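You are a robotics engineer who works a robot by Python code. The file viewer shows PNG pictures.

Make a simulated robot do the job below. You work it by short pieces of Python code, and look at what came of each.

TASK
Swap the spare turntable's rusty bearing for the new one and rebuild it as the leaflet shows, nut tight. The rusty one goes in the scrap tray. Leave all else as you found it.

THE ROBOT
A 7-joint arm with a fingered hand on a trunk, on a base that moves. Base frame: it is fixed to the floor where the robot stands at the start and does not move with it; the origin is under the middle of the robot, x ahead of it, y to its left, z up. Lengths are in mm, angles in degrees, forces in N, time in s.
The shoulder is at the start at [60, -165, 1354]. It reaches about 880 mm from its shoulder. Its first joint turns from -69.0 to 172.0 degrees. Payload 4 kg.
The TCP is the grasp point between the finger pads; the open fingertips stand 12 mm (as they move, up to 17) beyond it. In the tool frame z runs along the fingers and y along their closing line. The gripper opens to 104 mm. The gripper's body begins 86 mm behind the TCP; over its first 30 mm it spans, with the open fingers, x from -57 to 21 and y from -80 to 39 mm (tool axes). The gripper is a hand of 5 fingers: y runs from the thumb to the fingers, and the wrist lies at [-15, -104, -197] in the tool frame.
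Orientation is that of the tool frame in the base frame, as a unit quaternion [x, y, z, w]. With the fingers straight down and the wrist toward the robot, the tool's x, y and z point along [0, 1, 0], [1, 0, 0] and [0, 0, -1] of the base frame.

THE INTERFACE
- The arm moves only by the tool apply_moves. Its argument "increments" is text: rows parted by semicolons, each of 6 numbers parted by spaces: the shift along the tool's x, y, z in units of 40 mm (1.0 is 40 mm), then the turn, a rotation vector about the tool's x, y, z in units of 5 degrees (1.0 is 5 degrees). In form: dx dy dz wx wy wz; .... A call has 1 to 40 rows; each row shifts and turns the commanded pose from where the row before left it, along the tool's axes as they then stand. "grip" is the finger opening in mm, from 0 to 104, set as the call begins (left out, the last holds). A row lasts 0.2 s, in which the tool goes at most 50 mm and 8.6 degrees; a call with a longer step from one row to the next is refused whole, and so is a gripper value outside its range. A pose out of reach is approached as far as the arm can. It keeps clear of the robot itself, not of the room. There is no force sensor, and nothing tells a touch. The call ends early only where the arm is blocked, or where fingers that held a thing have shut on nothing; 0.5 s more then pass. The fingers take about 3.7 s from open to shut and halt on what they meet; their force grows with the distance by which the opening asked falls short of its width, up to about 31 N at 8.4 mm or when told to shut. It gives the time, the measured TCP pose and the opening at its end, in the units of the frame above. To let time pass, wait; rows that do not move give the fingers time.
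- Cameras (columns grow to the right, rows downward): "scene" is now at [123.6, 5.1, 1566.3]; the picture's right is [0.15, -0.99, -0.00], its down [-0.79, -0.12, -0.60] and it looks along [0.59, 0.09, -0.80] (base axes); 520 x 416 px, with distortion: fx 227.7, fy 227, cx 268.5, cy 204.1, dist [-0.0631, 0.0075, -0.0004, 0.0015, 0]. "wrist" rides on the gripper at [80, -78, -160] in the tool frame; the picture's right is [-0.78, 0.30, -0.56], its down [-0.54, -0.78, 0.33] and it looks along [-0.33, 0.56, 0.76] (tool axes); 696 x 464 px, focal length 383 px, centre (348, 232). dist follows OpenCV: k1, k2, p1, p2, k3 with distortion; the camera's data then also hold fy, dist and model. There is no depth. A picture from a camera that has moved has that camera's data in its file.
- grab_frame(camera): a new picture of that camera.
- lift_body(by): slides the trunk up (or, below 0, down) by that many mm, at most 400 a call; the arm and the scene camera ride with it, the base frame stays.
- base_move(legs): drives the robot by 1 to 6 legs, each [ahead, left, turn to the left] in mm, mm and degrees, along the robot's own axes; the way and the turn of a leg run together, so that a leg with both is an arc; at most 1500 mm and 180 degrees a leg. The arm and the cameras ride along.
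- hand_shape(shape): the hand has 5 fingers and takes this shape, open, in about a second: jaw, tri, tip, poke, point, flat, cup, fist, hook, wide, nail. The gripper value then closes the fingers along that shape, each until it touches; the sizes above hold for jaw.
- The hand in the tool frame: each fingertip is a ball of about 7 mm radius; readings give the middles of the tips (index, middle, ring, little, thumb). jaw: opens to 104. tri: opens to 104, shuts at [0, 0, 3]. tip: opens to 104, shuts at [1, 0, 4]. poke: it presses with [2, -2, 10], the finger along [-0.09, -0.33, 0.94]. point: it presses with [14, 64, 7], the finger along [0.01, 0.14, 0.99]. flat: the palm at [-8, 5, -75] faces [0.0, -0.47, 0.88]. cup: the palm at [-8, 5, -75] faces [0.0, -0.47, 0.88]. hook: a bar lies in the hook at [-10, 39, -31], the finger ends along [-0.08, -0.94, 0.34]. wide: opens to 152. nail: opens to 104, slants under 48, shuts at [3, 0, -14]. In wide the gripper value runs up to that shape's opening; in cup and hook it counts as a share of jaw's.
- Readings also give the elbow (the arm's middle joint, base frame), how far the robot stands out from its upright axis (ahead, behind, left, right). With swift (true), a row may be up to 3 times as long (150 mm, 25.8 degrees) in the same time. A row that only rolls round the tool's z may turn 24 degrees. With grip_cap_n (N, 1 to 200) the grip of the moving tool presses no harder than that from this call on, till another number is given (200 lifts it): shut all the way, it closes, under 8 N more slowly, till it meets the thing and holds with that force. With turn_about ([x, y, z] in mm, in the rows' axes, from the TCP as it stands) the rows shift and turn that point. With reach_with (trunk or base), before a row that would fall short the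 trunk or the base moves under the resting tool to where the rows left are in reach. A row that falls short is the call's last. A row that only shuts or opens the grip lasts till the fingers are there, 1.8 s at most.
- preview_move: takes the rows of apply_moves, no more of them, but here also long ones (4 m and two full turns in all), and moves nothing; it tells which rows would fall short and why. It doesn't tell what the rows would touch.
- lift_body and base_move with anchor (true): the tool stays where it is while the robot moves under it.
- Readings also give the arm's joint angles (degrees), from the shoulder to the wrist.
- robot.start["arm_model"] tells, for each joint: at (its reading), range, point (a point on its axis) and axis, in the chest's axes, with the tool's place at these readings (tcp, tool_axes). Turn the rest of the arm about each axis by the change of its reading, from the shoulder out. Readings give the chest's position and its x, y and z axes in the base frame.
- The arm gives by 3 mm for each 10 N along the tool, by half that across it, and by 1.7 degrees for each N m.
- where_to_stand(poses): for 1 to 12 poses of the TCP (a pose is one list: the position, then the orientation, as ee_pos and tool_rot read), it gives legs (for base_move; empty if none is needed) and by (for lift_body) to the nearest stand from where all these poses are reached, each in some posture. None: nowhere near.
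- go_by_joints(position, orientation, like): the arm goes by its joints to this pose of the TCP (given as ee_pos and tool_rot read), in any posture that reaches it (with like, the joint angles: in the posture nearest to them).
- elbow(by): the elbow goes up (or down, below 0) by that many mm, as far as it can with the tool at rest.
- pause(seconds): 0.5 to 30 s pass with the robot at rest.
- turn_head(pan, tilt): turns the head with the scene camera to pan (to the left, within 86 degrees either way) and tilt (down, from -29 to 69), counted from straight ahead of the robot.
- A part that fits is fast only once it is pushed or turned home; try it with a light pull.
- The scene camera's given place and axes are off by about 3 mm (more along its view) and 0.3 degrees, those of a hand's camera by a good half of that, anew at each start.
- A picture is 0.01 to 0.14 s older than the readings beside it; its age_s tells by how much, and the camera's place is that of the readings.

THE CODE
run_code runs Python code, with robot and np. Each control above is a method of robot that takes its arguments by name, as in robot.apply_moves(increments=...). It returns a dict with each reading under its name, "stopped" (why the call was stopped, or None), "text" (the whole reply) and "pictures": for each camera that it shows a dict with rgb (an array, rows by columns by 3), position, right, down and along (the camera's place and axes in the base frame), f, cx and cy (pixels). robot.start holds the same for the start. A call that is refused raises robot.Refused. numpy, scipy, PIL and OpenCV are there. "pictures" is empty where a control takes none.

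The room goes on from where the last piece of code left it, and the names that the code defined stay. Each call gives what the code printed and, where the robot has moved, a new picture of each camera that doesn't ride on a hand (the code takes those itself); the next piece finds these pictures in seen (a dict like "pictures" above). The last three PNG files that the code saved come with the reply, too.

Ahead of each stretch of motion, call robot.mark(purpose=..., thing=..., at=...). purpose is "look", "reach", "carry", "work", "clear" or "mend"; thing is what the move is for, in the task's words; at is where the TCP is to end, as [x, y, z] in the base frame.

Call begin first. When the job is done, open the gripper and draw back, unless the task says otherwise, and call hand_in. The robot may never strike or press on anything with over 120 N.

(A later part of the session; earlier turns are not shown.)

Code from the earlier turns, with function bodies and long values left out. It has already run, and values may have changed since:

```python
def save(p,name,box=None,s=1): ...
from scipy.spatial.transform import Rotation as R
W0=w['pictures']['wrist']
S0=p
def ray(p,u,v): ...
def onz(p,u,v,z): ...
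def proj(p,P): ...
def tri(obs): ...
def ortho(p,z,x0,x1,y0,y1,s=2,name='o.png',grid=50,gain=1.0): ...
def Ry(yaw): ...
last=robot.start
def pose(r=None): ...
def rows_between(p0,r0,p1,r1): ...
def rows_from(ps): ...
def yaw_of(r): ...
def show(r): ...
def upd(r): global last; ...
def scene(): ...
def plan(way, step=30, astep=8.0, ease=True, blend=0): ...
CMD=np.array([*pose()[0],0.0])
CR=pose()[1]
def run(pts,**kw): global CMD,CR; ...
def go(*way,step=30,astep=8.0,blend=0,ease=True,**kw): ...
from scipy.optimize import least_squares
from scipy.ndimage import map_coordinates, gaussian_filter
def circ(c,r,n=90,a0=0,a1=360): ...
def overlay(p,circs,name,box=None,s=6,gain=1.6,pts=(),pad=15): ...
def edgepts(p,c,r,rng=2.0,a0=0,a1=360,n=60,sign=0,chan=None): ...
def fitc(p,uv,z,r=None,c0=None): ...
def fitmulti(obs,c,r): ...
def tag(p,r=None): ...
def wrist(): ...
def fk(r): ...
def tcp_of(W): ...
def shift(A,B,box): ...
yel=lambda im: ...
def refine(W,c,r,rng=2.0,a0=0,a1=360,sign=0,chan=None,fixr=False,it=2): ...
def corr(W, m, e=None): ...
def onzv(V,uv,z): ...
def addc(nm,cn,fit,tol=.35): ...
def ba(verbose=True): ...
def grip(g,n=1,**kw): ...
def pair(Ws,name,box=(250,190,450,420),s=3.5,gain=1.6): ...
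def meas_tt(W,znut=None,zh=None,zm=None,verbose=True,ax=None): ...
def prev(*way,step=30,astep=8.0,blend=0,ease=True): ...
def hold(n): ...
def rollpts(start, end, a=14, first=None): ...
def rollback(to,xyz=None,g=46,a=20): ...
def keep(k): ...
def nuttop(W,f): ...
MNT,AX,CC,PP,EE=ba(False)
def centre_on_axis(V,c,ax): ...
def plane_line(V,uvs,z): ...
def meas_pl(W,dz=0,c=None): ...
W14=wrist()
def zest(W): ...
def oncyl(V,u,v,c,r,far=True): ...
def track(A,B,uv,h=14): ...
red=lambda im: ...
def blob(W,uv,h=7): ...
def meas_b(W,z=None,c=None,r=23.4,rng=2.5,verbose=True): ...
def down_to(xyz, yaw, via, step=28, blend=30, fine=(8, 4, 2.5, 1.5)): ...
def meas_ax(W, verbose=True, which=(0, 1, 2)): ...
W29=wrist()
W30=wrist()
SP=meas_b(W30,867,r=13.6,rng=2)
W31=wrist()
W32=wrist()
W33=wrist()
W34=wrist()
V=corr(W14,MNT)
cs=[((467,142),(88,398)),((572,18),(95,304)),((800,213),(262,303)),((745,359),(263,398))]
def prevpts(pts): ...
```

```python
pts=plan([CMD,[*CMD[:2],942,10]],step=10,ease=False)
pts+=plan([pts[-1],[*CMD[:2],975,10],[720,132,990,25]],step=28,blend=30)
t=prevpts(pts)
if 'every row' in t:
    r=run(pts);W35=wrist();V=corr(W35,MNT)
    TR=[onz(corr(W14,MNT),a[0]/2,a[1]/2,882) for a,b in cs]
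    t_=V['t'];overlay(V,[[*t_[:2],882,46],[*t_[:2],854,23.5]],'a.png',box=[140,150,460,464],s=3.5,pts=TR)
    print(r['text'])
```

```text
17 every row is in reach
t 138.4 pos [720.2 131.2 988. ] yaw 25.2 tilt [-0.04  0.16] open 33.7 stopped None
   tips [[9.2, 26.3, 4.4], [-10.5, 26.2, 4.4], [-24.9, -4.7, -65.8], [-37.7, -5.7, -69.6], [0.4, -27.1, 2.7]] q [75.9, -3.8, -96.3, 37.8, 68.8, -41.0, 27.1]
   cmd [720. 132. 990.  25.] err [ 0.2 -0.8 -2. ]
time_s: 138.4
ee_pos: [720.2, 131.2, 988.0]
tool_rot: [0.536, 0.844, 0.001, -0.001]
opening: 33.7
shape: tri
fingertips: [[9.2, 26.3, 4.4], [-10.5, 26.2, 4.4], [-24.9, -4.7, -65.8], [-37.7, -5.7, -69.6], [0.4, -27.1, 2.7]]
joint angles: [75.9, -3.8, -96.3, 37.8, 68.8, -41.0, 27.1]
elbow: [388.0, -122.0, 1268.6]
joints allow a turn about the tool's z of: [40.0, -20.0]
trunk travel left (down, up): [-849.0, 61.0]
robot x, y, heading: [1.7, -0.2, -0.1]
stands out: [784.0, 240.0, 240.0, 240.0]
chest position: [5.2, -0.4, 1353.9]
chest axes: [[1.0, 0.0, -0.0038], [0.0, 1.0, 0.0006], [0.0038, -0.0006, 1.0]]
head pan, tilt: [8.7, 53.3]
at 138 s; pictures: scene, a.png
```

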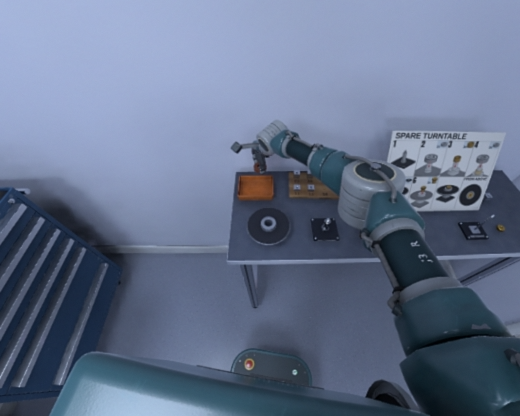

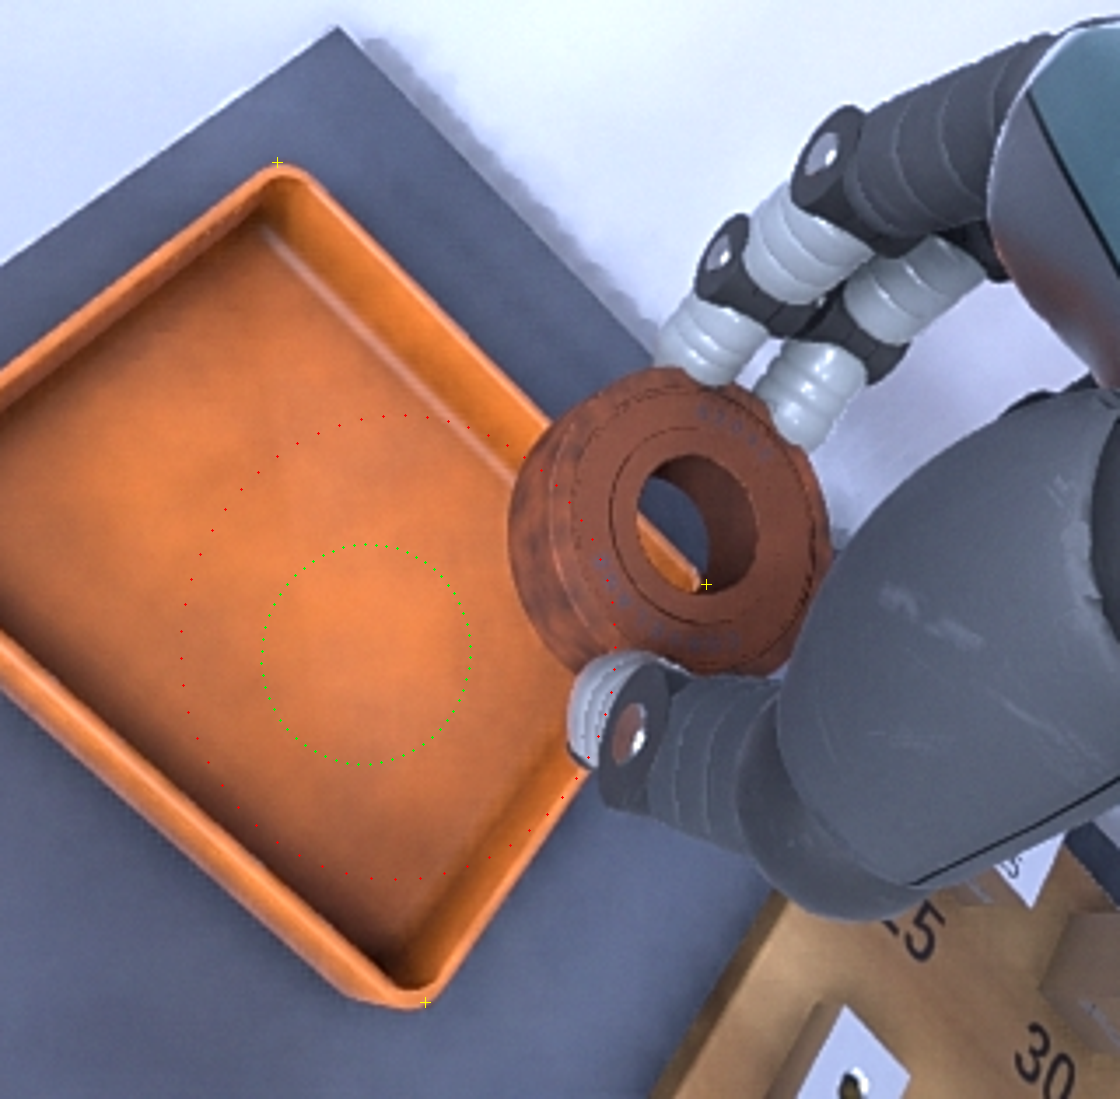

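```python
r=upd(robot.lift_body(by=-100));CMD[2]-=100;print(pose()[0]-CMD[:3])
W36=wrist();print(zest(W36))
if np.abs(pose()[0]-CMD[:3]).max()<4:
    r=run([np.array([720,132,z,25]) for z in (885,878,873,870,868)])
    W37=wrist();print(zest(W37));save(W37,'w.png',None,2)
```

```text
t 140.3 pos [718.6 131.9 890.2] yaw 25.1 tilt [-0.04  0.16] open 33.1 stopped None
   tips [[9.2, 26.3, 4.4], [-7.1, 27.0, 3.6], [-24.9, -4.7, -65.8], [-37.7, -5.7, -69.6], [-1.4, -27.1, 3.3]] q [75.2, -3.5, -94.3, 38.3, 66.9, -41.8, 27.0]
[-1.4 -0.1  0.2]
[0.2  0.23 0.51]
t 141.6 pos [718.2 131.7 868.1] yaw 25.2 tilt [0.03 0.25] open 33.0 stopped None
   tips [[9.2, 26.3, 4.4], [-7.1, 27.0, 3.6], [-24.9, -4.7, -65.8], [-37.7, -5.7, -69.6], [-1.4, -27.1, 3.3]] q [72.9, -5.2, -93.9, 34.4, 66.7, -39.6, 24.9]
   cmd [720. 132. 868.  25.] err [-1.8 -0.3  0.1]
[ 0.1  -0.65  1.  ]
at 142 s; pictures: scene, w.png
```

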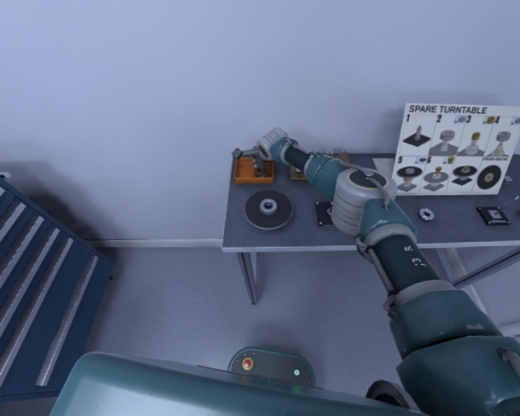

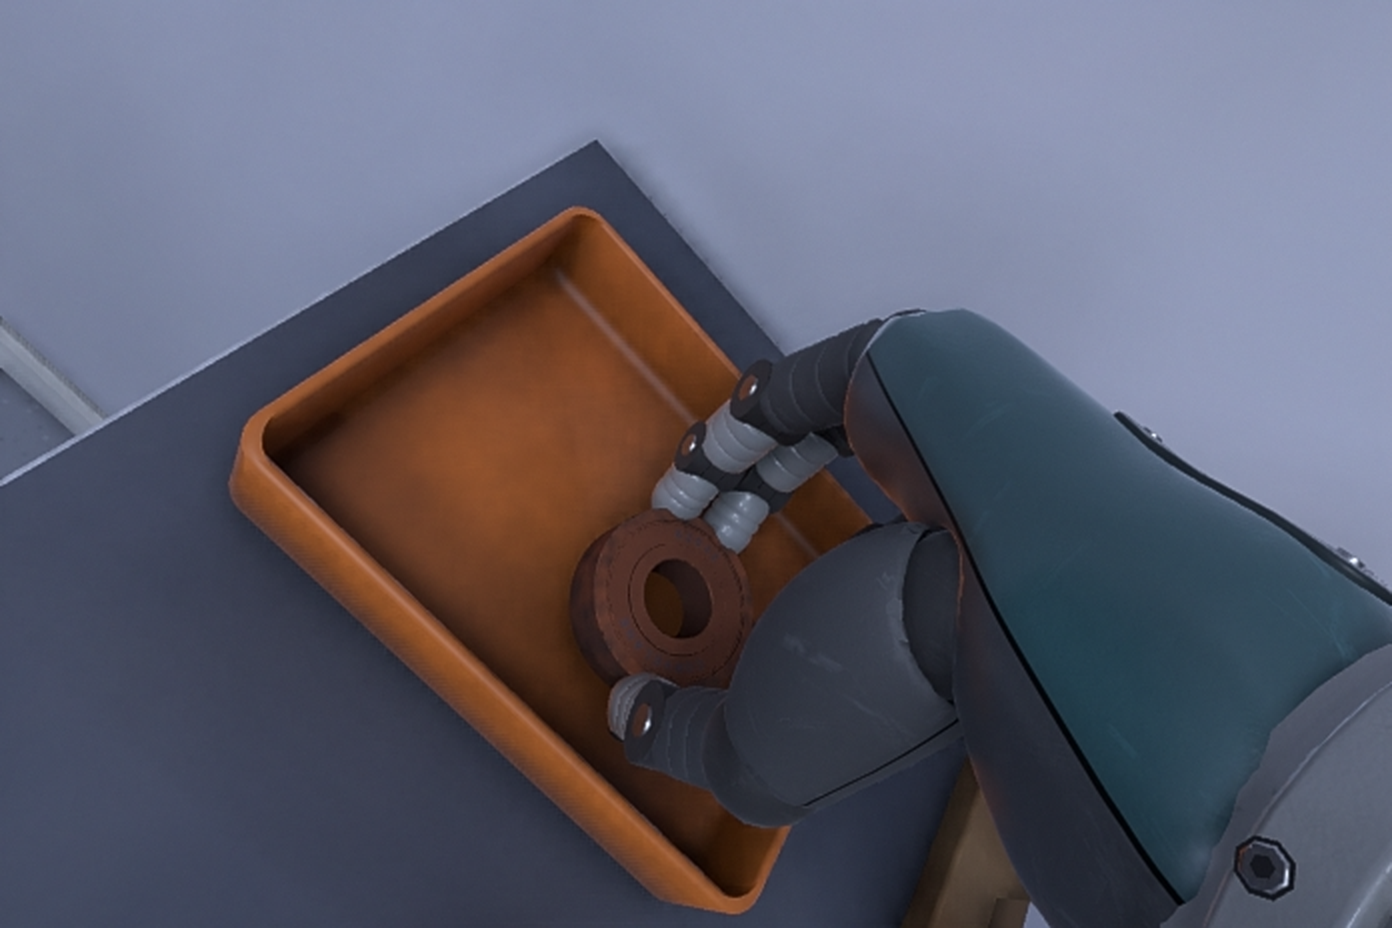

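```python
robot.mark(purpose='clear',thing='rusty bearing',at=[720,132,967])
r=run([np.array([720,132,867,25])]*3,grip=52)
W38=wrist()
r=upd(robot.lift_body(by=100));CMD[2]+=100;print(pose()[0]-CMD[:3])
W39=wrist();pair([W38,W39],'a.png',box=(100,80,460,464),s=2)
print('leaflet top right',tri([(S0,220+1421/5,115+87/5),(corr(W0,MNT),829/1.5,146/1.5)]))
way=([585,-250,962,-10],[605,-439.5,950,-20],[605,-439.5,890,-20])
pts=plan([CMD]+list(way),step=34,blend=40);prevpts(pts)
```

```text
t 143.5 pos [718.1 132.2 867.2] yaw 25.3 tilt [-0.04  0.16] open 52.4 stopped None
   tips [[9.6, 32.8, 4.1], [-9.2, 35.4, 4.1], [-25.0, -8.0, -55.3], [-36.3, -8.1, -61.8], [0.4, -31.6, 3.0]] q [72.7, -5.5, -93.7, 33.6, 67.1, -39.5, 24.0]
   cmd [720. 132. 867.  25.] err [-1.9  0.2  0.2]
t 145.3 pos [718.1 131.9 964.4] yaw 25.2 tilt [-0.04  0.16] open 53.0 stopped None
   tips [[9.6, 32.8, 4.1], [-8.8, 34.3, 4.5], [-25.0, -8.0, -55.3], [-36.3, -8.1, -61.8], [-0.2, -35.1, 3.4]] q [73.2, -5.5, -95.4, 33.8, 68.3, -39.0, 24.8]
[-1.9 -0.1 -2.6]
leaflet top right (array([ 907.29, -730.03, 1105.91]), [1.7, 1.7])
20 every row is in reach
at 145 s; pictures: scene, a.png
```

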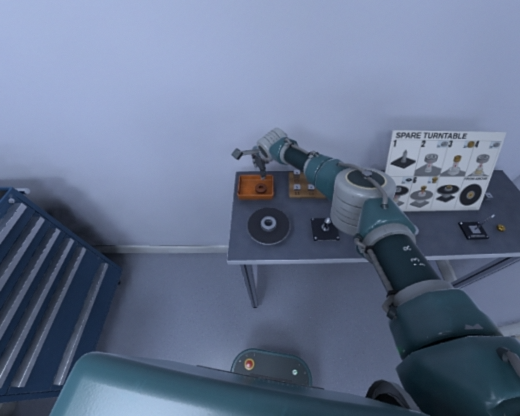

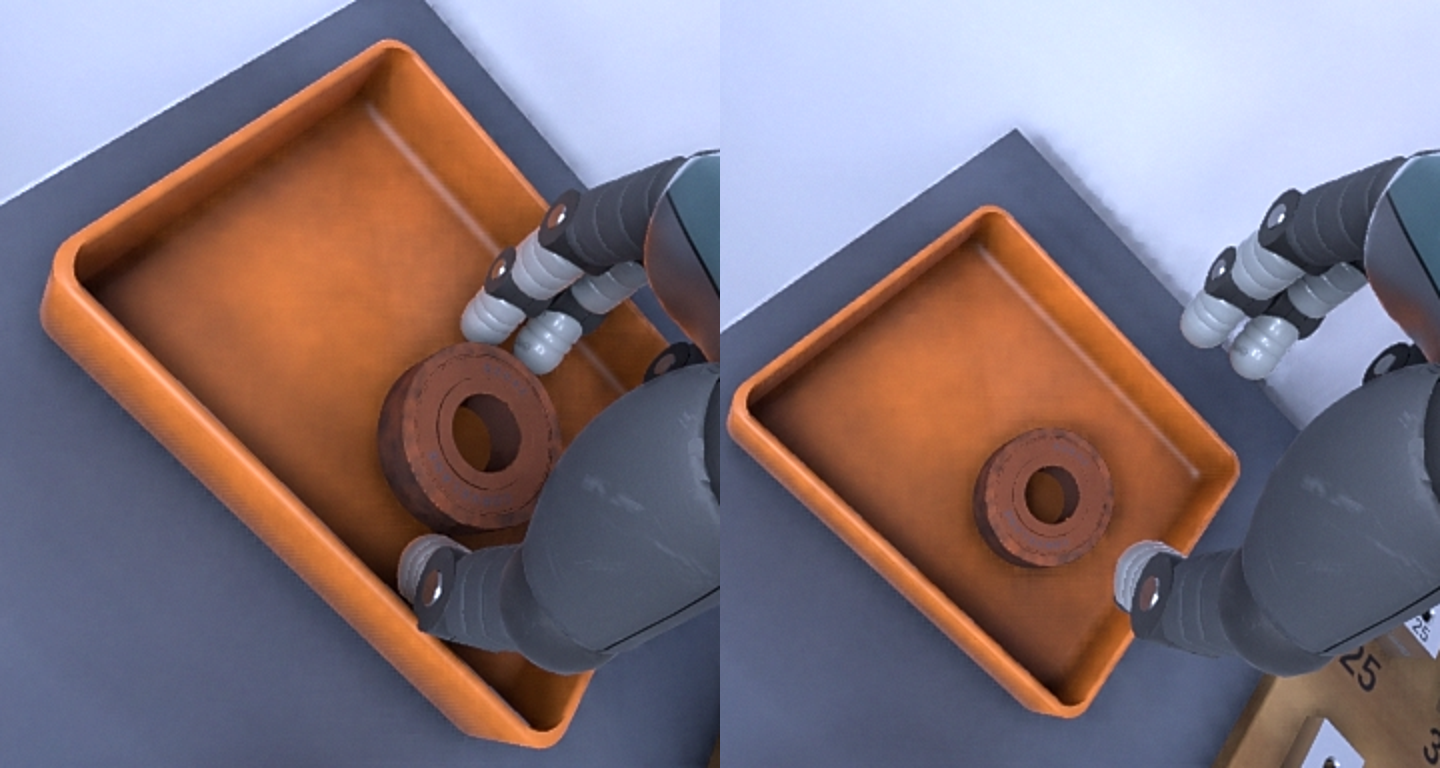

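```python
robot.mark(purpose='reach',thing='new bearing',at=[605.7,-441.5,864])
r=go([605,-439.5,955,-20],[605,-439.5,888,-20],step=36,blend=40,grip=62)
W40=wrist();nb=meas_b(W40,865,c=PP['newb']);print(zest(W40));save(W40,'w.png',None,2)
overlay(W40['use'],[nb,[*nb[:3],10]],'a.png',s=7)
```

```text
t 150.2 pos [ 602.9 -440.8  886.4] yaw -20.1 tilt [-0.35 -0.1 ] open 61.5 stopped None
   tips [[8.5, 38.6, 3.7], [-8.4, 37.7, 3.8], [-25.0, -8.0, -55.3], [-36.3, -8.1, -61.8], [0.2, -38.5, 2.7]] q [65.1, 58.5, -100.6, 68.1, 48.8, -29.1, 62.4]
   cmd [ 605.  -439.5  888.   -20. ] err [-2.1 -1.3 -1.6]
bearing [ 606.2  -441.21  865.     23.67] 0.06 tcp [ 603.96 -440.33  885.75] rel [  2.24  -0.87 -20.75]
[-1.6  -2.25 -0.27]
at 150 s; pictures: scene, w.png, a.png
```

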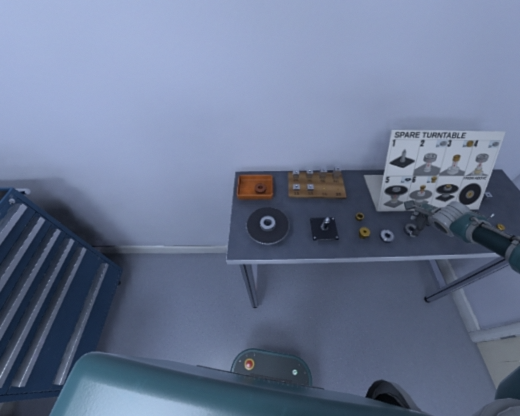

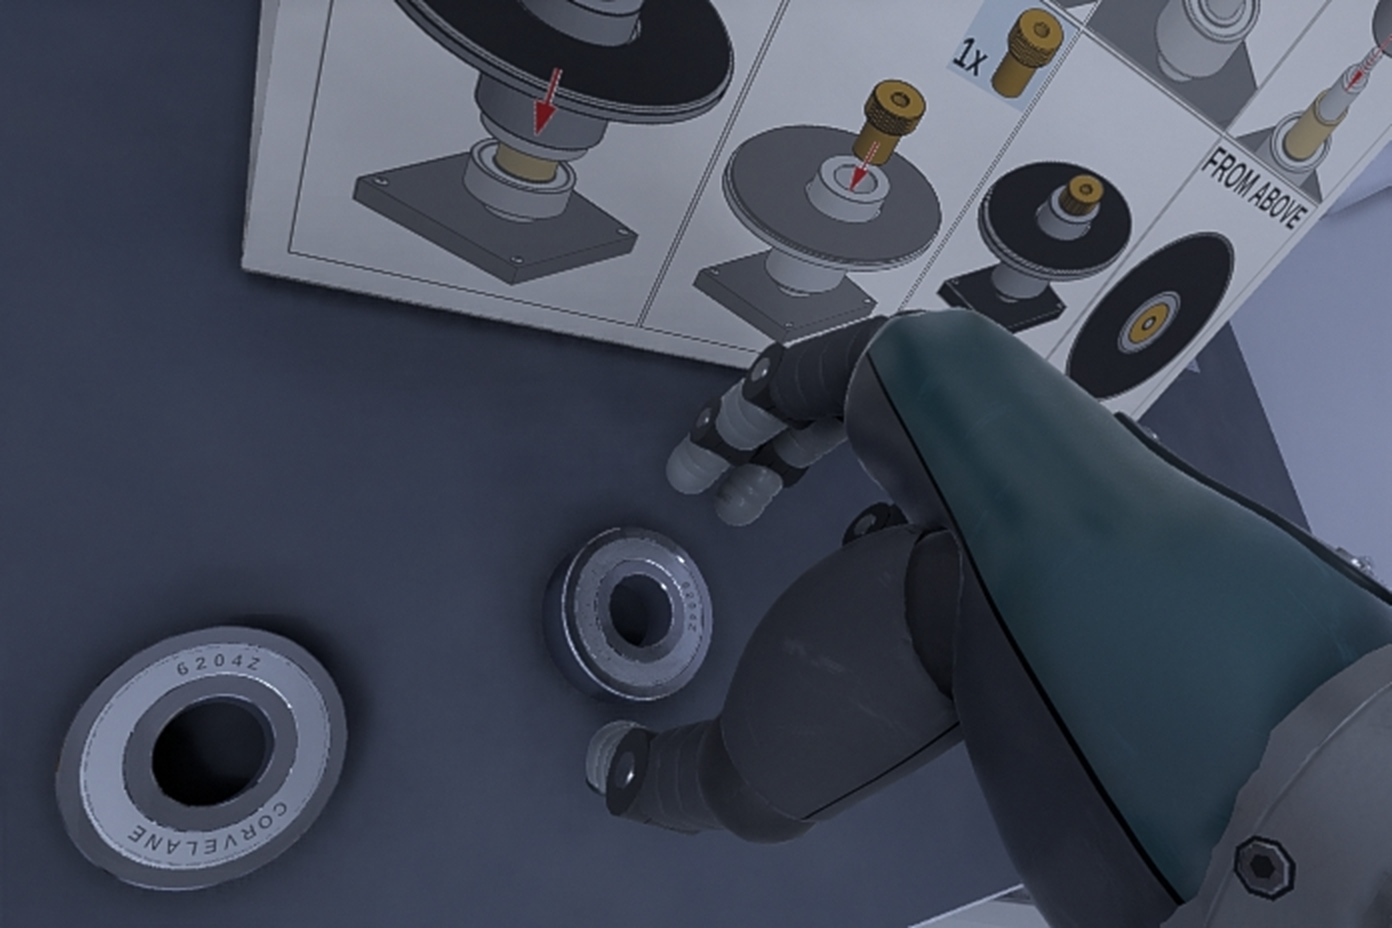

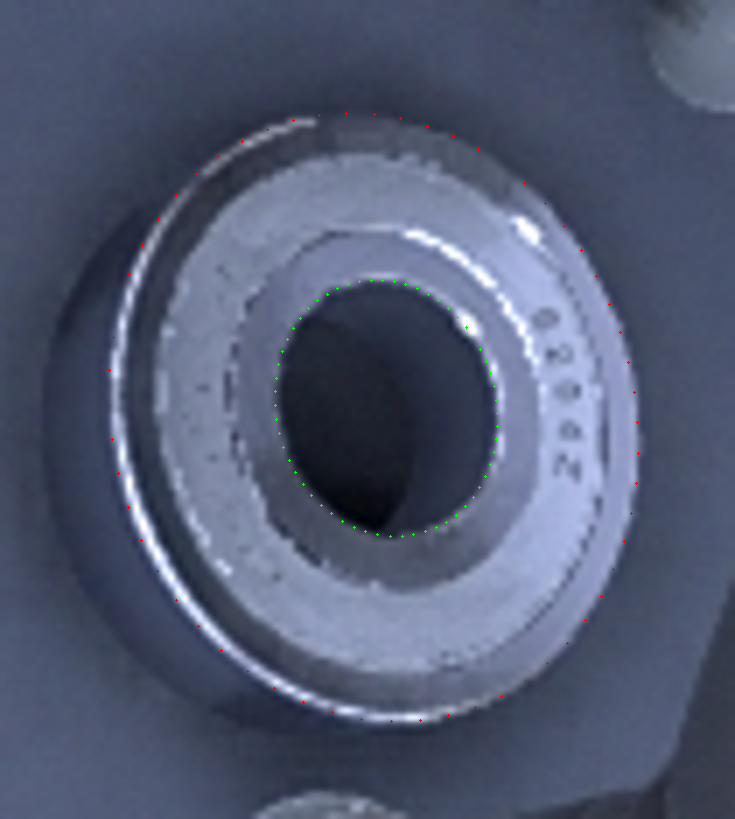

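```python
r=go([607.2,-440.3,865.9,-20],step=10)
W41=wrist();meas_b(W41,865)
grip(22)
W42=wrist();meas_b(W42,865)
if 30<last['opening']<40:
    robot.mark(purpose='carry',thing='new bearing',at=[*AX,882.5])
    r=go([*CMD[:2],955,-20],[567.5,-126,957,10],[567.5,-126,942,10],step=28,blend=30)
    W43=wrist();ax=meas_ax(W43);b=meas_b(W43);print('axis-bearing',ax-b[:2])
    pair([W41,W42,W43],'a.png',box=(250,210,410,420),s=3.2)
```

```text
t 151.3 pos [ 604.3 -439.4  865. ] yaw -20.1 tilt [-0.35 -0.1 ] open 61.5 stopped None
   tips [[8.5, 38.6, 3.7], [-8.4, 37.7, 3.8], [-25.0, -8.0, -55.3], [-36.3, -8.1, -61.8], [0.2, -38.5, 2.7]] q [62.5, 56.0, -100.2, 64.0, 48.1, -26.7, 63.0]
   cmd [ 607.2 -440.3  865.9  -20. ] err [-2.9  0.9 -0.9]
bearing [ 606.22 -440.99  865.     23.69] 0.07 tcp [ 605.21 -439.57  863.6 ] rel [ 1.01 -1.41  1.4 ]
t 152.6 pos [ 604.4 -439.7  865.2] yaw -20.2 tilt [-0.19 -0.13] open 36.3 stopped None
   tips [[10.0, 26.7, 4.5], [-8.9, 27.7, 3.2], [-24.6, -6.9, -60.8], [-35.6, -8.8, -66.6], [0.8, -26.3, 3.0]] q [62.5, 56.0, -100.2, 64.1, 48.0, -26.8, 63.1]
   cmd [ 607.2 -440.3  865.9  -20. ] err [-2.8  0.6 -0.7]
bearing [ 605.78 -440.65  865.     23.62] 0.11 tcp [ 605.23 -439.94  863.81] rel [ 0.55 -0.72  1.19]
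t 156.3 pos [ 562.9 -125.6  942.5] yaw 9.8 tilt [-0.16 -0.01] open 33.7 stopped None
   tips [[7.7, 26.2, 4.0], [-9.9, 27.3, 3.5], [-24.6, -4.8, -65.6], [-36.9, -6.4, -71.0], [0.8, -26.3, 3.0]] q [69.0, 46.7, -99.2, 100.5, 33.5, -49.4, 68.4]
   cmd [ 567.5 -126.   942.    10. ] err [-4.6  0.4  0.5]
screws [[-0.22, 0.29], [-0.72, 0.02], [-0.52, 0.13]] axis [ 568.16 -125.45] tcp [ 564.34 -125.87  941.76] axis-tcp [3.83 0.42]
bearing [ 565.18 -127.15  942.76   23.45] 0.15 tcp [ 564.34 -125.87  941.76] rel [ 0.84 -1.28  1.  ]
axis-bearing [2.99 1.69]
at 156 s; pictures: scene, a.png
```

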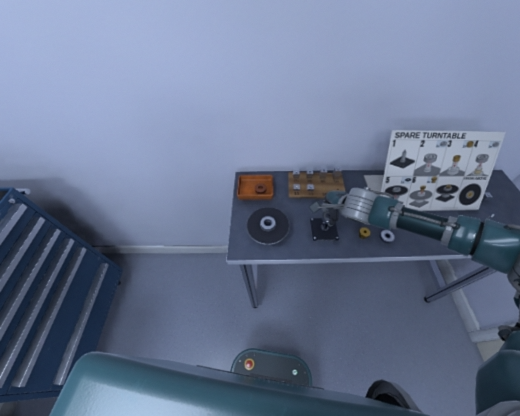

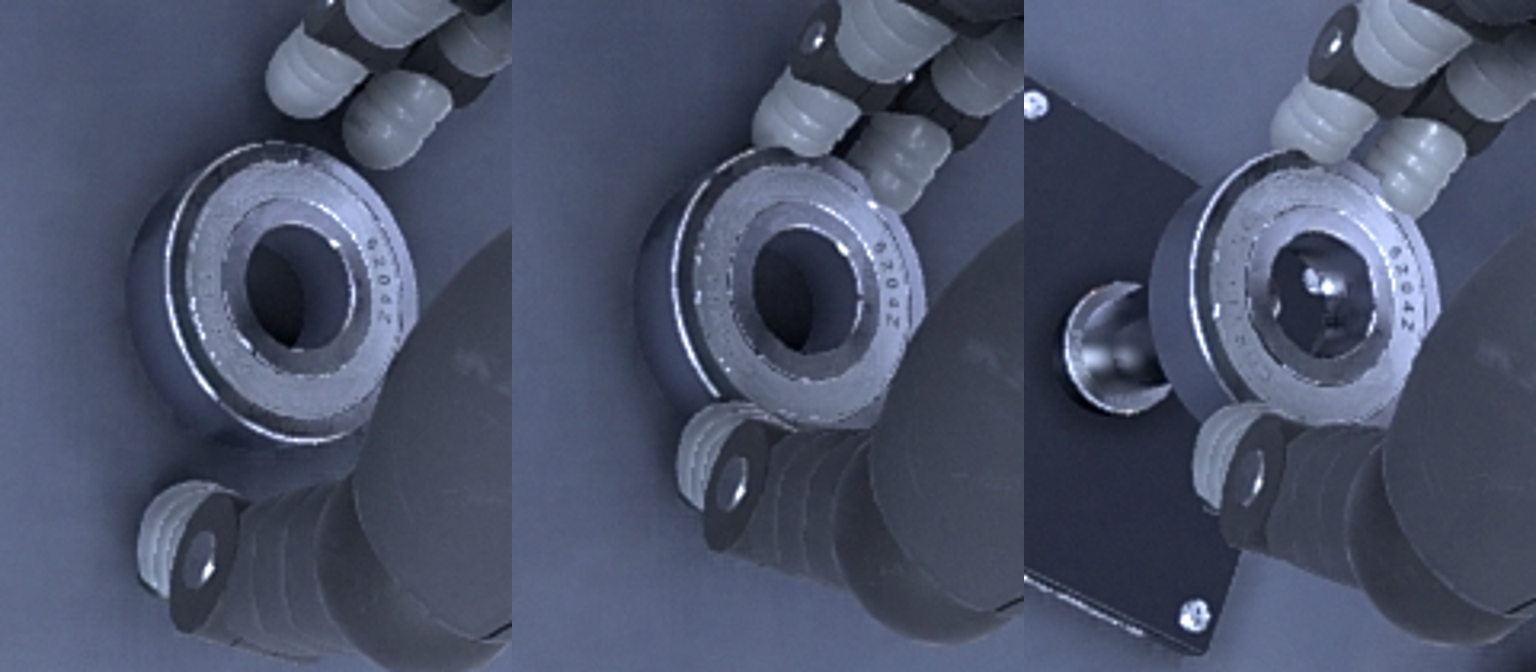

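```python
def ringpose(V,c,rings,n0=(0,0),fixz=True,verbose=True):
    # rings: list of (radius, dz, sign); fits centre xy, tilt and radii
    g=gaussian_filter(np.sqrt(V['rgb'].astype(float).mean(2)),0.6)
    x=np.r_[c[:2],n0,[r[0] for r in rings]];z=c[2]
    def frame(x): return R.from_rotvec(np.radians([-x[3],x[2],0]))
    for it in range(3):
        Q=frame(x);obs=[];t=np.linspace(-1,1,41)*(1.1 if it==0 else .7)
        for j,(r_,dz,sg) in enumerate(rings):
            for a in np.radians(np.arange(0,360,3)):
                rr=x[4+j]+t;P=Q.apply(np.stack([rr*np.cos(a),rr*np.sin(a),np.full(41,dz)],1))+[x[0],x[1],z];uv=proj(V,P)
                if uv.min()<1 or uv[:,1].max()>462: continue
                d=np.gradient(map_coordinates(g,[uv[:,1],uv[:,0]],order=3,prefilter=False));d=np.abs(d) if sg==0 else d*sg;k=d.argmax()
                if 2<k<38 and d[k]>.012: obs.append((j,*ray(V,*uv[k])[1]))
        obs=np.array(obs);J=obs[:,0].astype(int);D=obs[:,1:];dzs=np.array([r[1] for r in rings])[J]
        def f(x):
            Qi=frame(x).inv();o=Qi.apply(V['position']-[x[0],x[1],z]);d=Qi.apply(D);P=o+d*((dzs-o[2])/d[:,2])[:,None]
            return np.linalg.norm(P[:,:2],axis=1)-x[4:][J]
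        s=least_squares(f,x,loss='cauchy',f_scale=.12);x=s.x
    if verbose: print('ring c',x[:2],'axis leans (x,y) deg',x[2:4],'r',x[4:],'res %.2f'%np.median(np.abs(s.fun)),len(obs))
    return x
BR=[(23.6,0,-1),(10.1,0,1),(20.2,0,0),(14,0,0)]
for W,z in ((W41,865),(W42,865),(W43,None)):
    b=meas_b(W,z,verbose=False);ringpose(W['use'],b,BR)
r=go([CMD[0]+3.0,CMD[1]+1.5,937,10],[CMD[0]+3.0,CMD[1]+1.5,928,10],step=6)
W44=wrist();ax=meas_ax(W44);b=meas_b(W44);x=ringpose(W44['use'],b,BR);print('axis-bearing',ax-b[:2],ax-x[:2])
overlay(W44['use'],[b,[*b[:3],10],[*ax,924.1,4.1],[*ax,869,13]],'a.png',s=7)
```

```text
ring c [ 606.22 -441.02] axis leans (x,y) deg [ 0.21 -0.71] r [23.83  9.84 20.17 14.11] res 0.08 434
ring c [ 605.61 -440.68] axis leans (x,y) deg [ 0.49 -0.53] r [23.81  9.86 20.19 14.14] res 0.09 402
ring c [ 565.07 -127.29] axis leans (x,y) deg [ 0.81 -1.65] r [23.82  9.89 20.19 14.31] res 0.10 383
t 157.6 pos [ 568.7 -124.1  929.2] yaw 9.8 tilt [-0.07 -0.09] open 33.6 stopped None
   tips [[9.7, 25.8, 3.9], [-9.9, 27.3, 3.5], [-24.6, -4.8, -65.6], [-36.9, -6.4, -71.0], [-0.7, -27.3, 3.2]] q [68.2, 45.1, -100.1, 97.6, 32.5, -47.5, 69.1]
   cmd [ 570.5 -124.5  928.    10. ] err [-1.8  0.4  1.2]
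screws [[-0.69, -0.21], [-0.96, -0.45], [-0.77, -0.47]] axis [ 567.91 -126.03] tcp [ 569.66 -124.5   928.  ] axis-tcp [-1.74 -1.54]
bearing [ 570.8  -126.15  929.     23.38] 0.17 tcp [ 569.66 -124.5   928.  ] rel [ 1.14 -1.65  1.  ]
ring c [ 570.59 -126.39] axis leans (x,y) deg [ 0.81 -1.66] r [23.8   9.87 20.17 14.24] res 0.10 374
axis-bearing [-2.89  0.11] [-2.68  0.35]
at 158 s; pictures: scene, a.png
```

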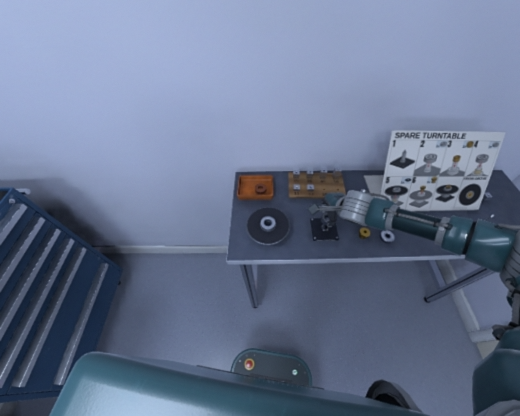

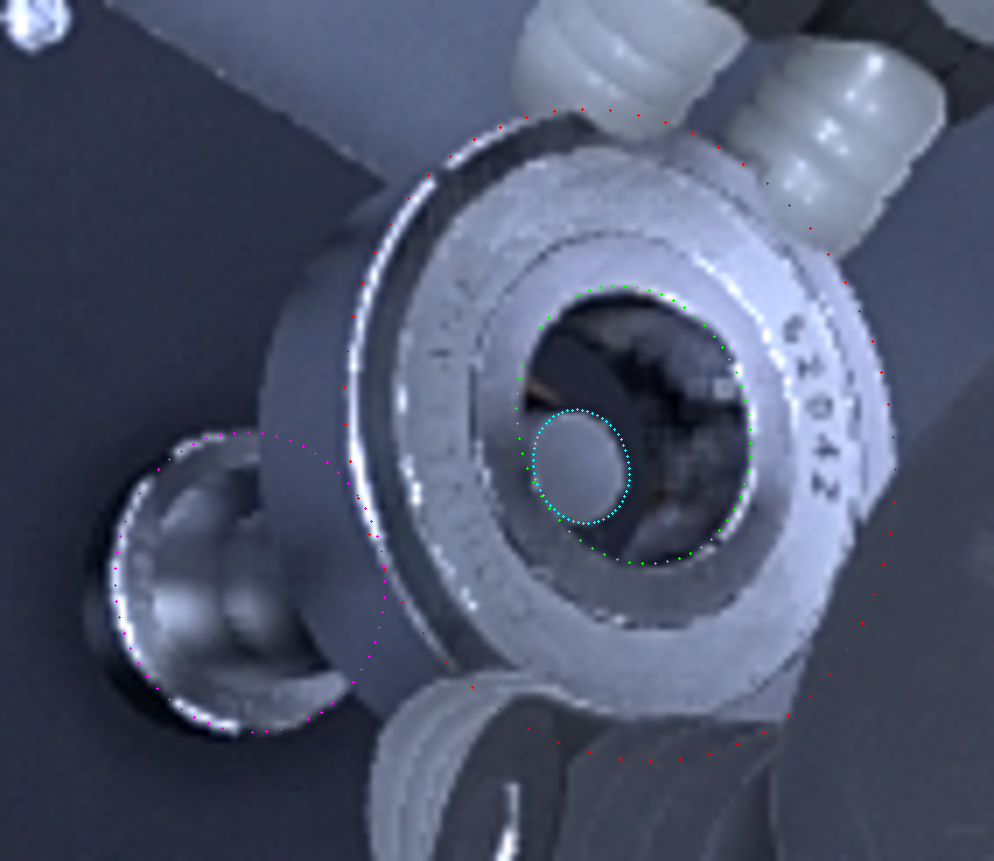

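```python
def nudge(dx,dy,dz,n=2,**kw):
    s=CMD.copy();return run([s+np.array([dx,dy,dz,0])*(i+1)/n for i in range(n)],**kw)
def chk(z=1,rings=BR,r=23.4,which=(0,1,2),name='a.png'):
    W=wrist();ax=meas_ax(W,which=which);V=W['use'];b=meas_b(W,V['t'][2]+z,r=r,verbose=False);x=ringpose(V,b,rings);print('axis-part',ax-x[:2],'rel',x[:2]-V['t'][:2],'z',zest(W))
    overlay(V,[[*x[:2],b[2],rings[0][0]],[*x[:2],b[2],10],[*ax,924.1,4.1],[*ax,869,13]],name,s=7)
    return W,ax-x[:2]
nudge(-2.5,0,-1.2)
W45,e=chk()
```

```text
t 158.3 pos [ 567.2 -125.6  926.9] yaw 9.8 tilt [-0.16 -0.01] open 33.6 stopped None
   tips [[9.7, 25.8, 3.9], [-9.9, 27.3, 3.5], [-24.6, -4.8, -65.6], [-36.9, -6.4, -71.0], [-0.7, -27.3, 3.2]] q [67.9, 45.4, -100.0, 97.9, 32.1, -47.6, 69.4]
   cmd [ 568.  -124.5  926.8   10. ] err [-0.8 -1.1  0.1]
screws [[-0.4, 0.38], [-0.99, 0.15], [-0.89, 0.07]] axis [ 567.8  -125.44] tcp [ 566.74 -124.47  927.24] axis-tcp [ 1.05 -0.97]
ring c [ 567.72 -126.35] axis leans (x,y) deg [ 0.87 -1.66] r [23.83  9.88 20.2  14.25] res 0.10 377
axis-part [0.08 0.92] rel [ 0.97 -1.89] z [0.1  0.44 1.16]
at 158 s; pictures: scene, a.png
```

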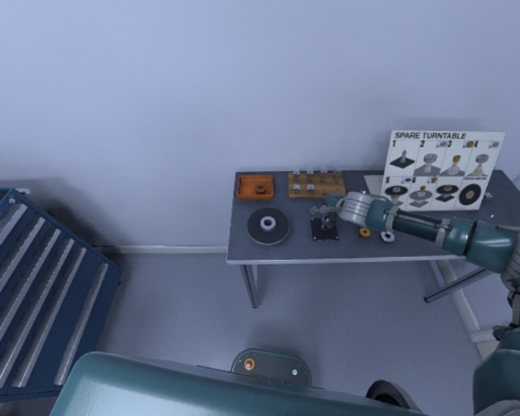

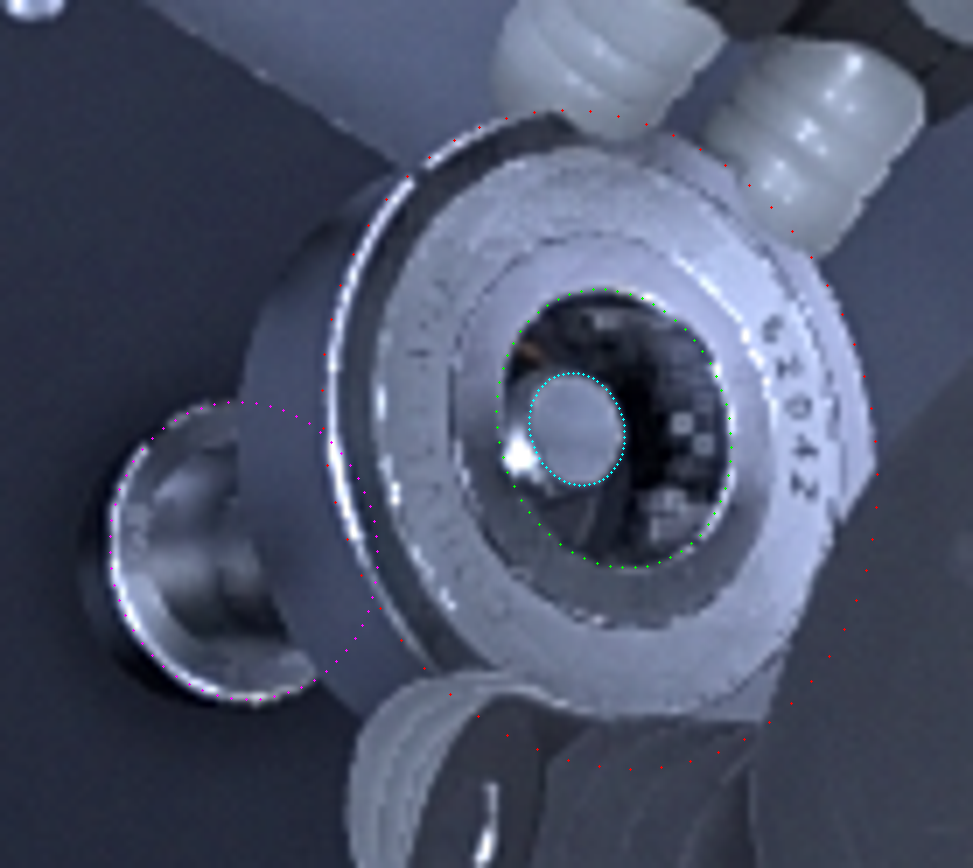

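```python
s=CMD.copy();run([s+[0,.6,-d,0] for d in (1,3,5,7.5,10)])
W46,e=chk()
```

```text
t 159.7 pos [ 566.9 -125.4  917.8] yaw 9.8 tilt [-0.07 -0.09] open 33.6 stopped None
   tips [[9.7, 25.8, 3.9], [-9.9, 27.3, 3.5], [-24.6, -4.8, -65.6], [-36.9, -6.4, -71.0], [-0.3, -26.3, 3.4]] q [66.7, 44.8, -99.9, 96.8, 30.9, -46.9, 69.8]
   cmd [ 568.  -123.9  916.8   10. ] err [-1.1 -1.5  1. ]
screws [[1.54, -0.27], [0.88, -0.63], [0.99, -0.62]] axis [ 569.67 -126.2 ] tcp [ 568.52 -124.64  917.28] axis-tcp [ 1.16 -1.57]
ring c [ 569.35 -126.08] axis leans (x,y) deg [ 0.67 -1.44] r [23.82  9.86 20.18 14.29] res 0.11 390
axis-part [ 0.32 -0.13] rel [ 0.84 -1.44] z [1.   0.48 1.44]
at 160 s; pictures: scene, a.png
```

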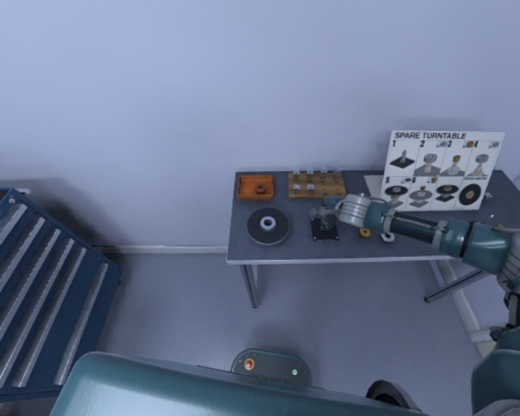

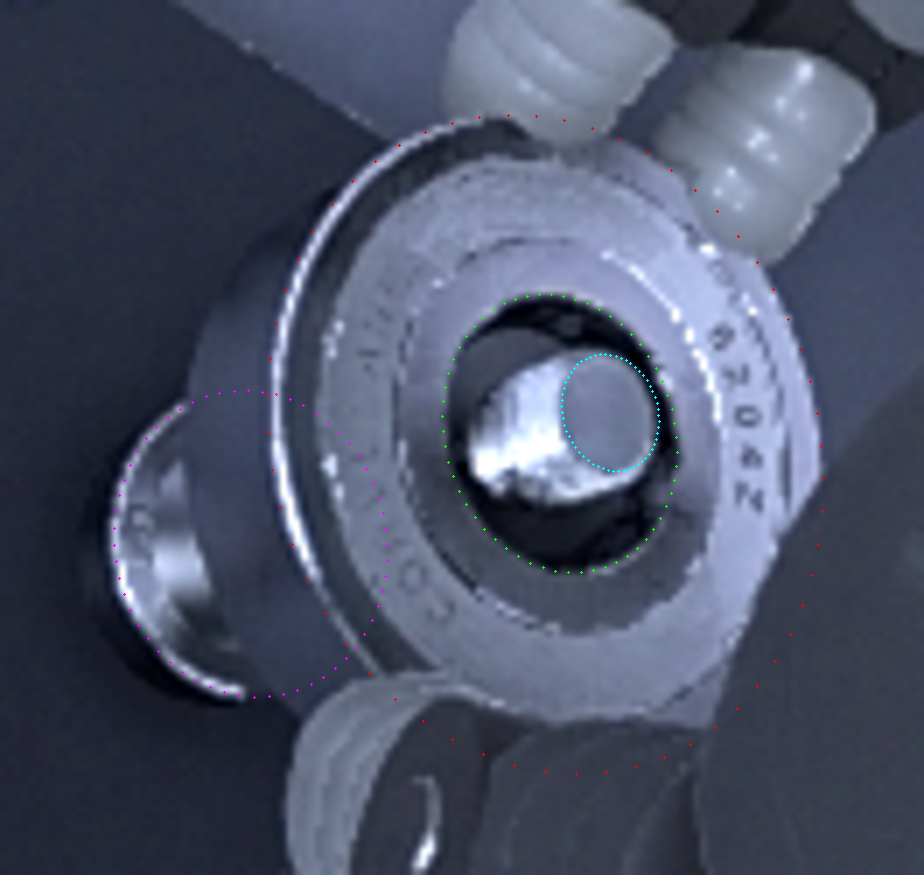

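```python
s=CMD.copy();run([np.array([s[0],s[1],z,10]) for z in (913,908,903,898,893,888,884.5,881.5,879)])
W47,e=chk(which=(0,1))
```

```text
t 161.6 pos [ 566.4 -124.1  882.3] yaw 9.7 tilt [0. 0.] open 33.7 stopped None
   tips [[9.7, 25.8, 3.9], [-9.9, 27.3, 3.5], [-24.6, -4.8, -65.6], [-36.9, -6.4, -71.0], [-0.3, -26.3, 3.4]] q [62.4, 42.4, -99.3, 91.8, 27.1, -44.0, 71.1]
   cmd [ 568.  -123.9  879.    10. ] err [-1.6 -0.2  3.3]
screws [[0.94, -0.99], [0.03, -1.23]] axis [ 569.17 -126.7 ] tcp [ 567.55 -124.3   883.26] axis-tcp [ 1.62 -2.4 ]
ring c [ 568.52 -124.61] axis leans (x,y) deg [0.76 7.18] r [22.88 10.01 20.26 13.5 ] res 0.19 166
axis-part [ 0.65 -2.09] rel [ 0.97 -0.3 ] z [3.3  4.26 4.3 ]
at 162 s; pictures: scene, a.png
```

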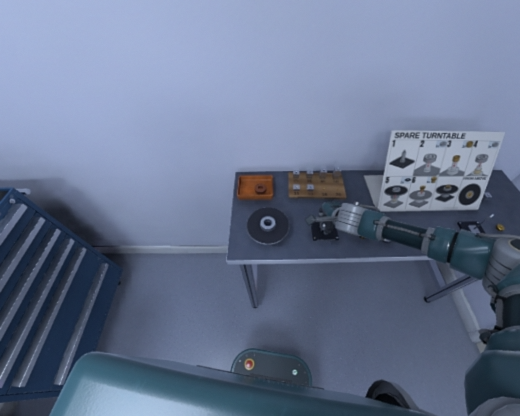

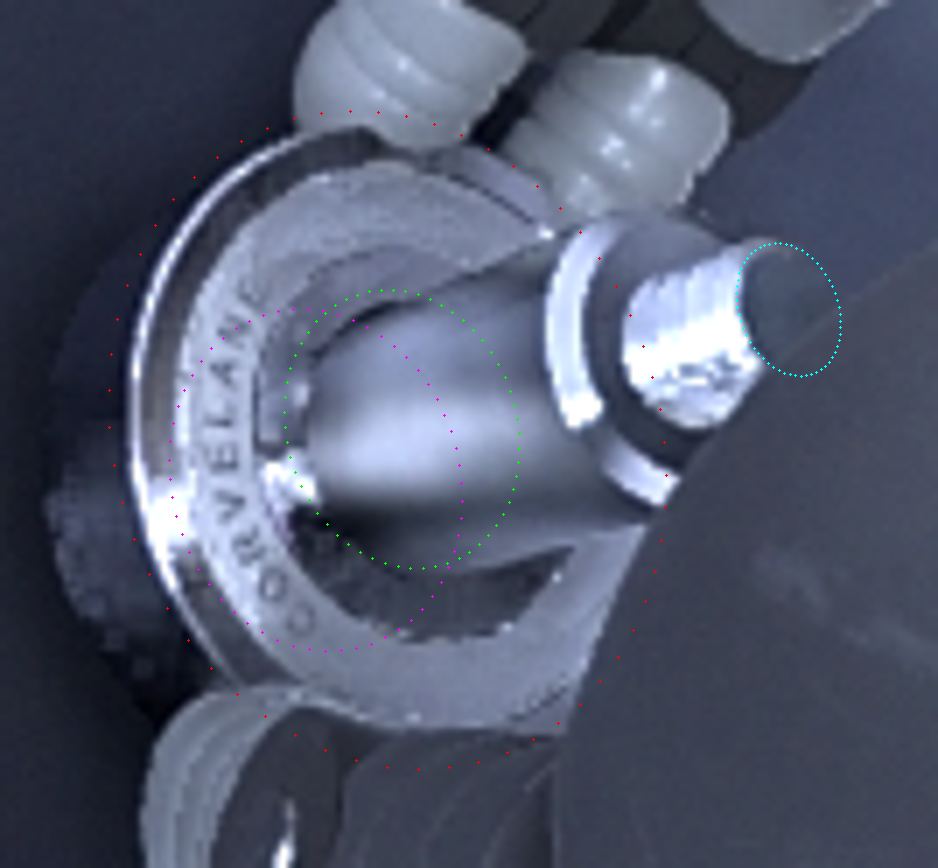

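```python
for nm,W in (('rusty',W33),('new',W47)):
    ax=meas_ax(W,False,(0,1));V=W['use']
    x=ringpose(V,[*ax,883],[(23.6,0,0),(20.2,0,0),(14,0,0)]);print(nm,centre_on_axis(V,[*x[:2],883,23.6],ax),ax)
    overlay(V,[[*ax,883,23.5],[*ax,883,20.2],[*ax,883,14],[*ax,924.1,4.1]],nm+'.png',s=6)
```

```text
ring c [ 569.   -126.11] axis leans (x,y) deg [0.15 1.14] r [23.59 20.49 14.55] res 0.09 201
rusty (array([ 568.88, -126.03,  883.21]), np.float64(23.569469273330213)) [ 568.98 -125.9 ]
ring c [ 569.26 -126.64] axis leans (x,y) deg [ 0.88 -1.44] r [24.04 20.4  14.36] res 0.11 239
new (array([ 569.23, -126.62,  883.05]), np.float64(23.592434247094324)) [ 569.17 -126.7 ]
at 162 s; pictures: rusty.png, new.png
```

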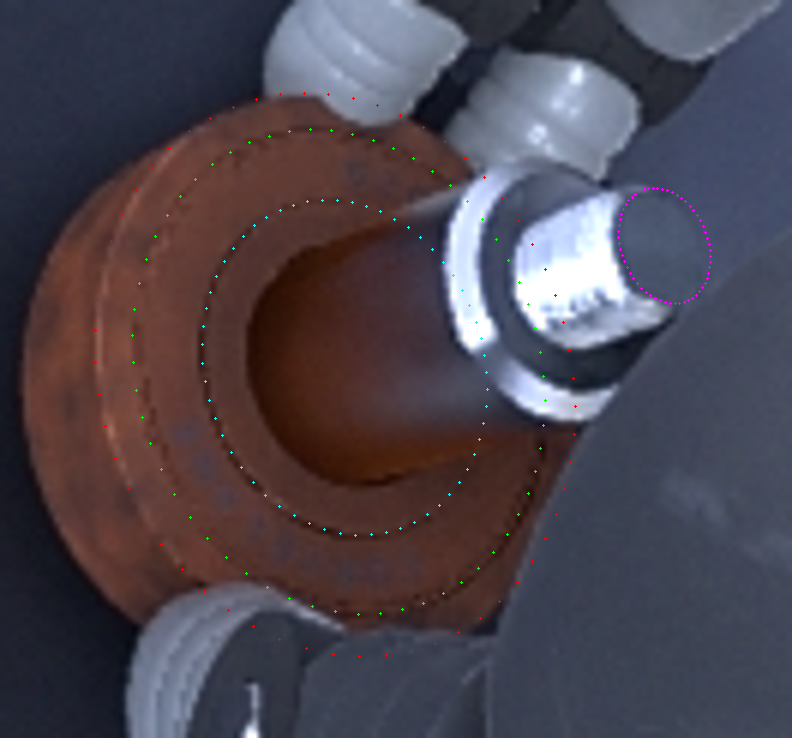

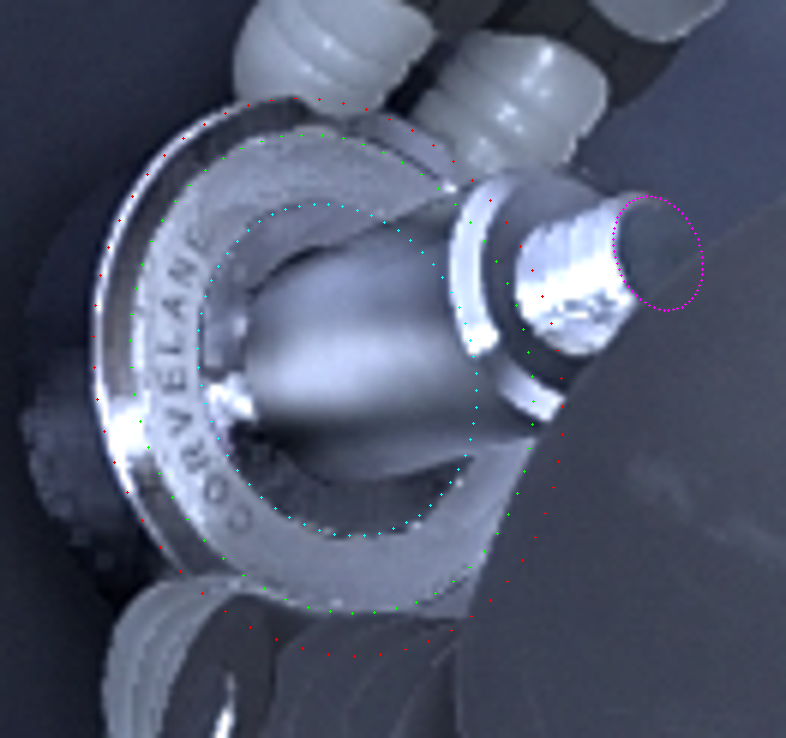

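```python
robot.mark(purpose='clear',thing='new bearing',at=[*AX,945])
s=CMD.copy();run([np.array([s[0],s[1],z,10]) for z in (881,882,882)],grip=54)
W48=wrist()
robot.mark(purpose='reach',thing='spacer',at=[636,-257.6,864.5])
r=go([s[0],s[1],955,10],[636.5,-256.5,950,10],[636.5,-256.5,886,10],step=26,blend=22,grip=54)
W49=wrist();sp=meas_b(W49,867,c=SP,r=13.6,rng=2);print(zest(W49));pair([W48,W49],'a.png')
```

```text
t 163.4 pos [ 566.1 -124.3  880.8] yaw 9.7 tilt [-0.16 -0.01] open 54.4 stopped None
   tips [[9.1, 34.5, 4.2], [-9.2, 34.3, 4.1], [-24.9, -6.5, -56.2], [-37.2, -7.7, -63.4], [-0.1, -34.6, 2.8]] q [63.4, 42.4, -100.8, 91.9, 27.3, -43.6, 72.0]
   cmd [ 568.  -123.9  882.    10. ] err [-1.9 -0.4 -1.2]
t 166.3 pos [ 635.  -257.8  883.5] yaw 9.7 tilt [-0.18  0.15] open 54.3 stopped None
   tips [[9.1, 34.5, 4.2], [-9.2, 34.3, 4.1], [-24.5, -6.6, -56.1], [-35.6, -7.5, -61.8], [-0.1, -34.6, 2.8]] q [68.5, 46.9, -104.1, 72.3, 55.2, -24.8, 42.0]
   cmd [ 636.5 -256.5  886.    10. ] err [-1.5 -1.3 -2.5]
bearing [ 637.49 -258.55  867.     13.66] 0.06 tcp [ 636.41 -258.35  885.01] rel [  1.09  -0.19 -18.01]
[-2.5  -0.99 -0.87]
at 166 s; pictures: scene, a.png
```

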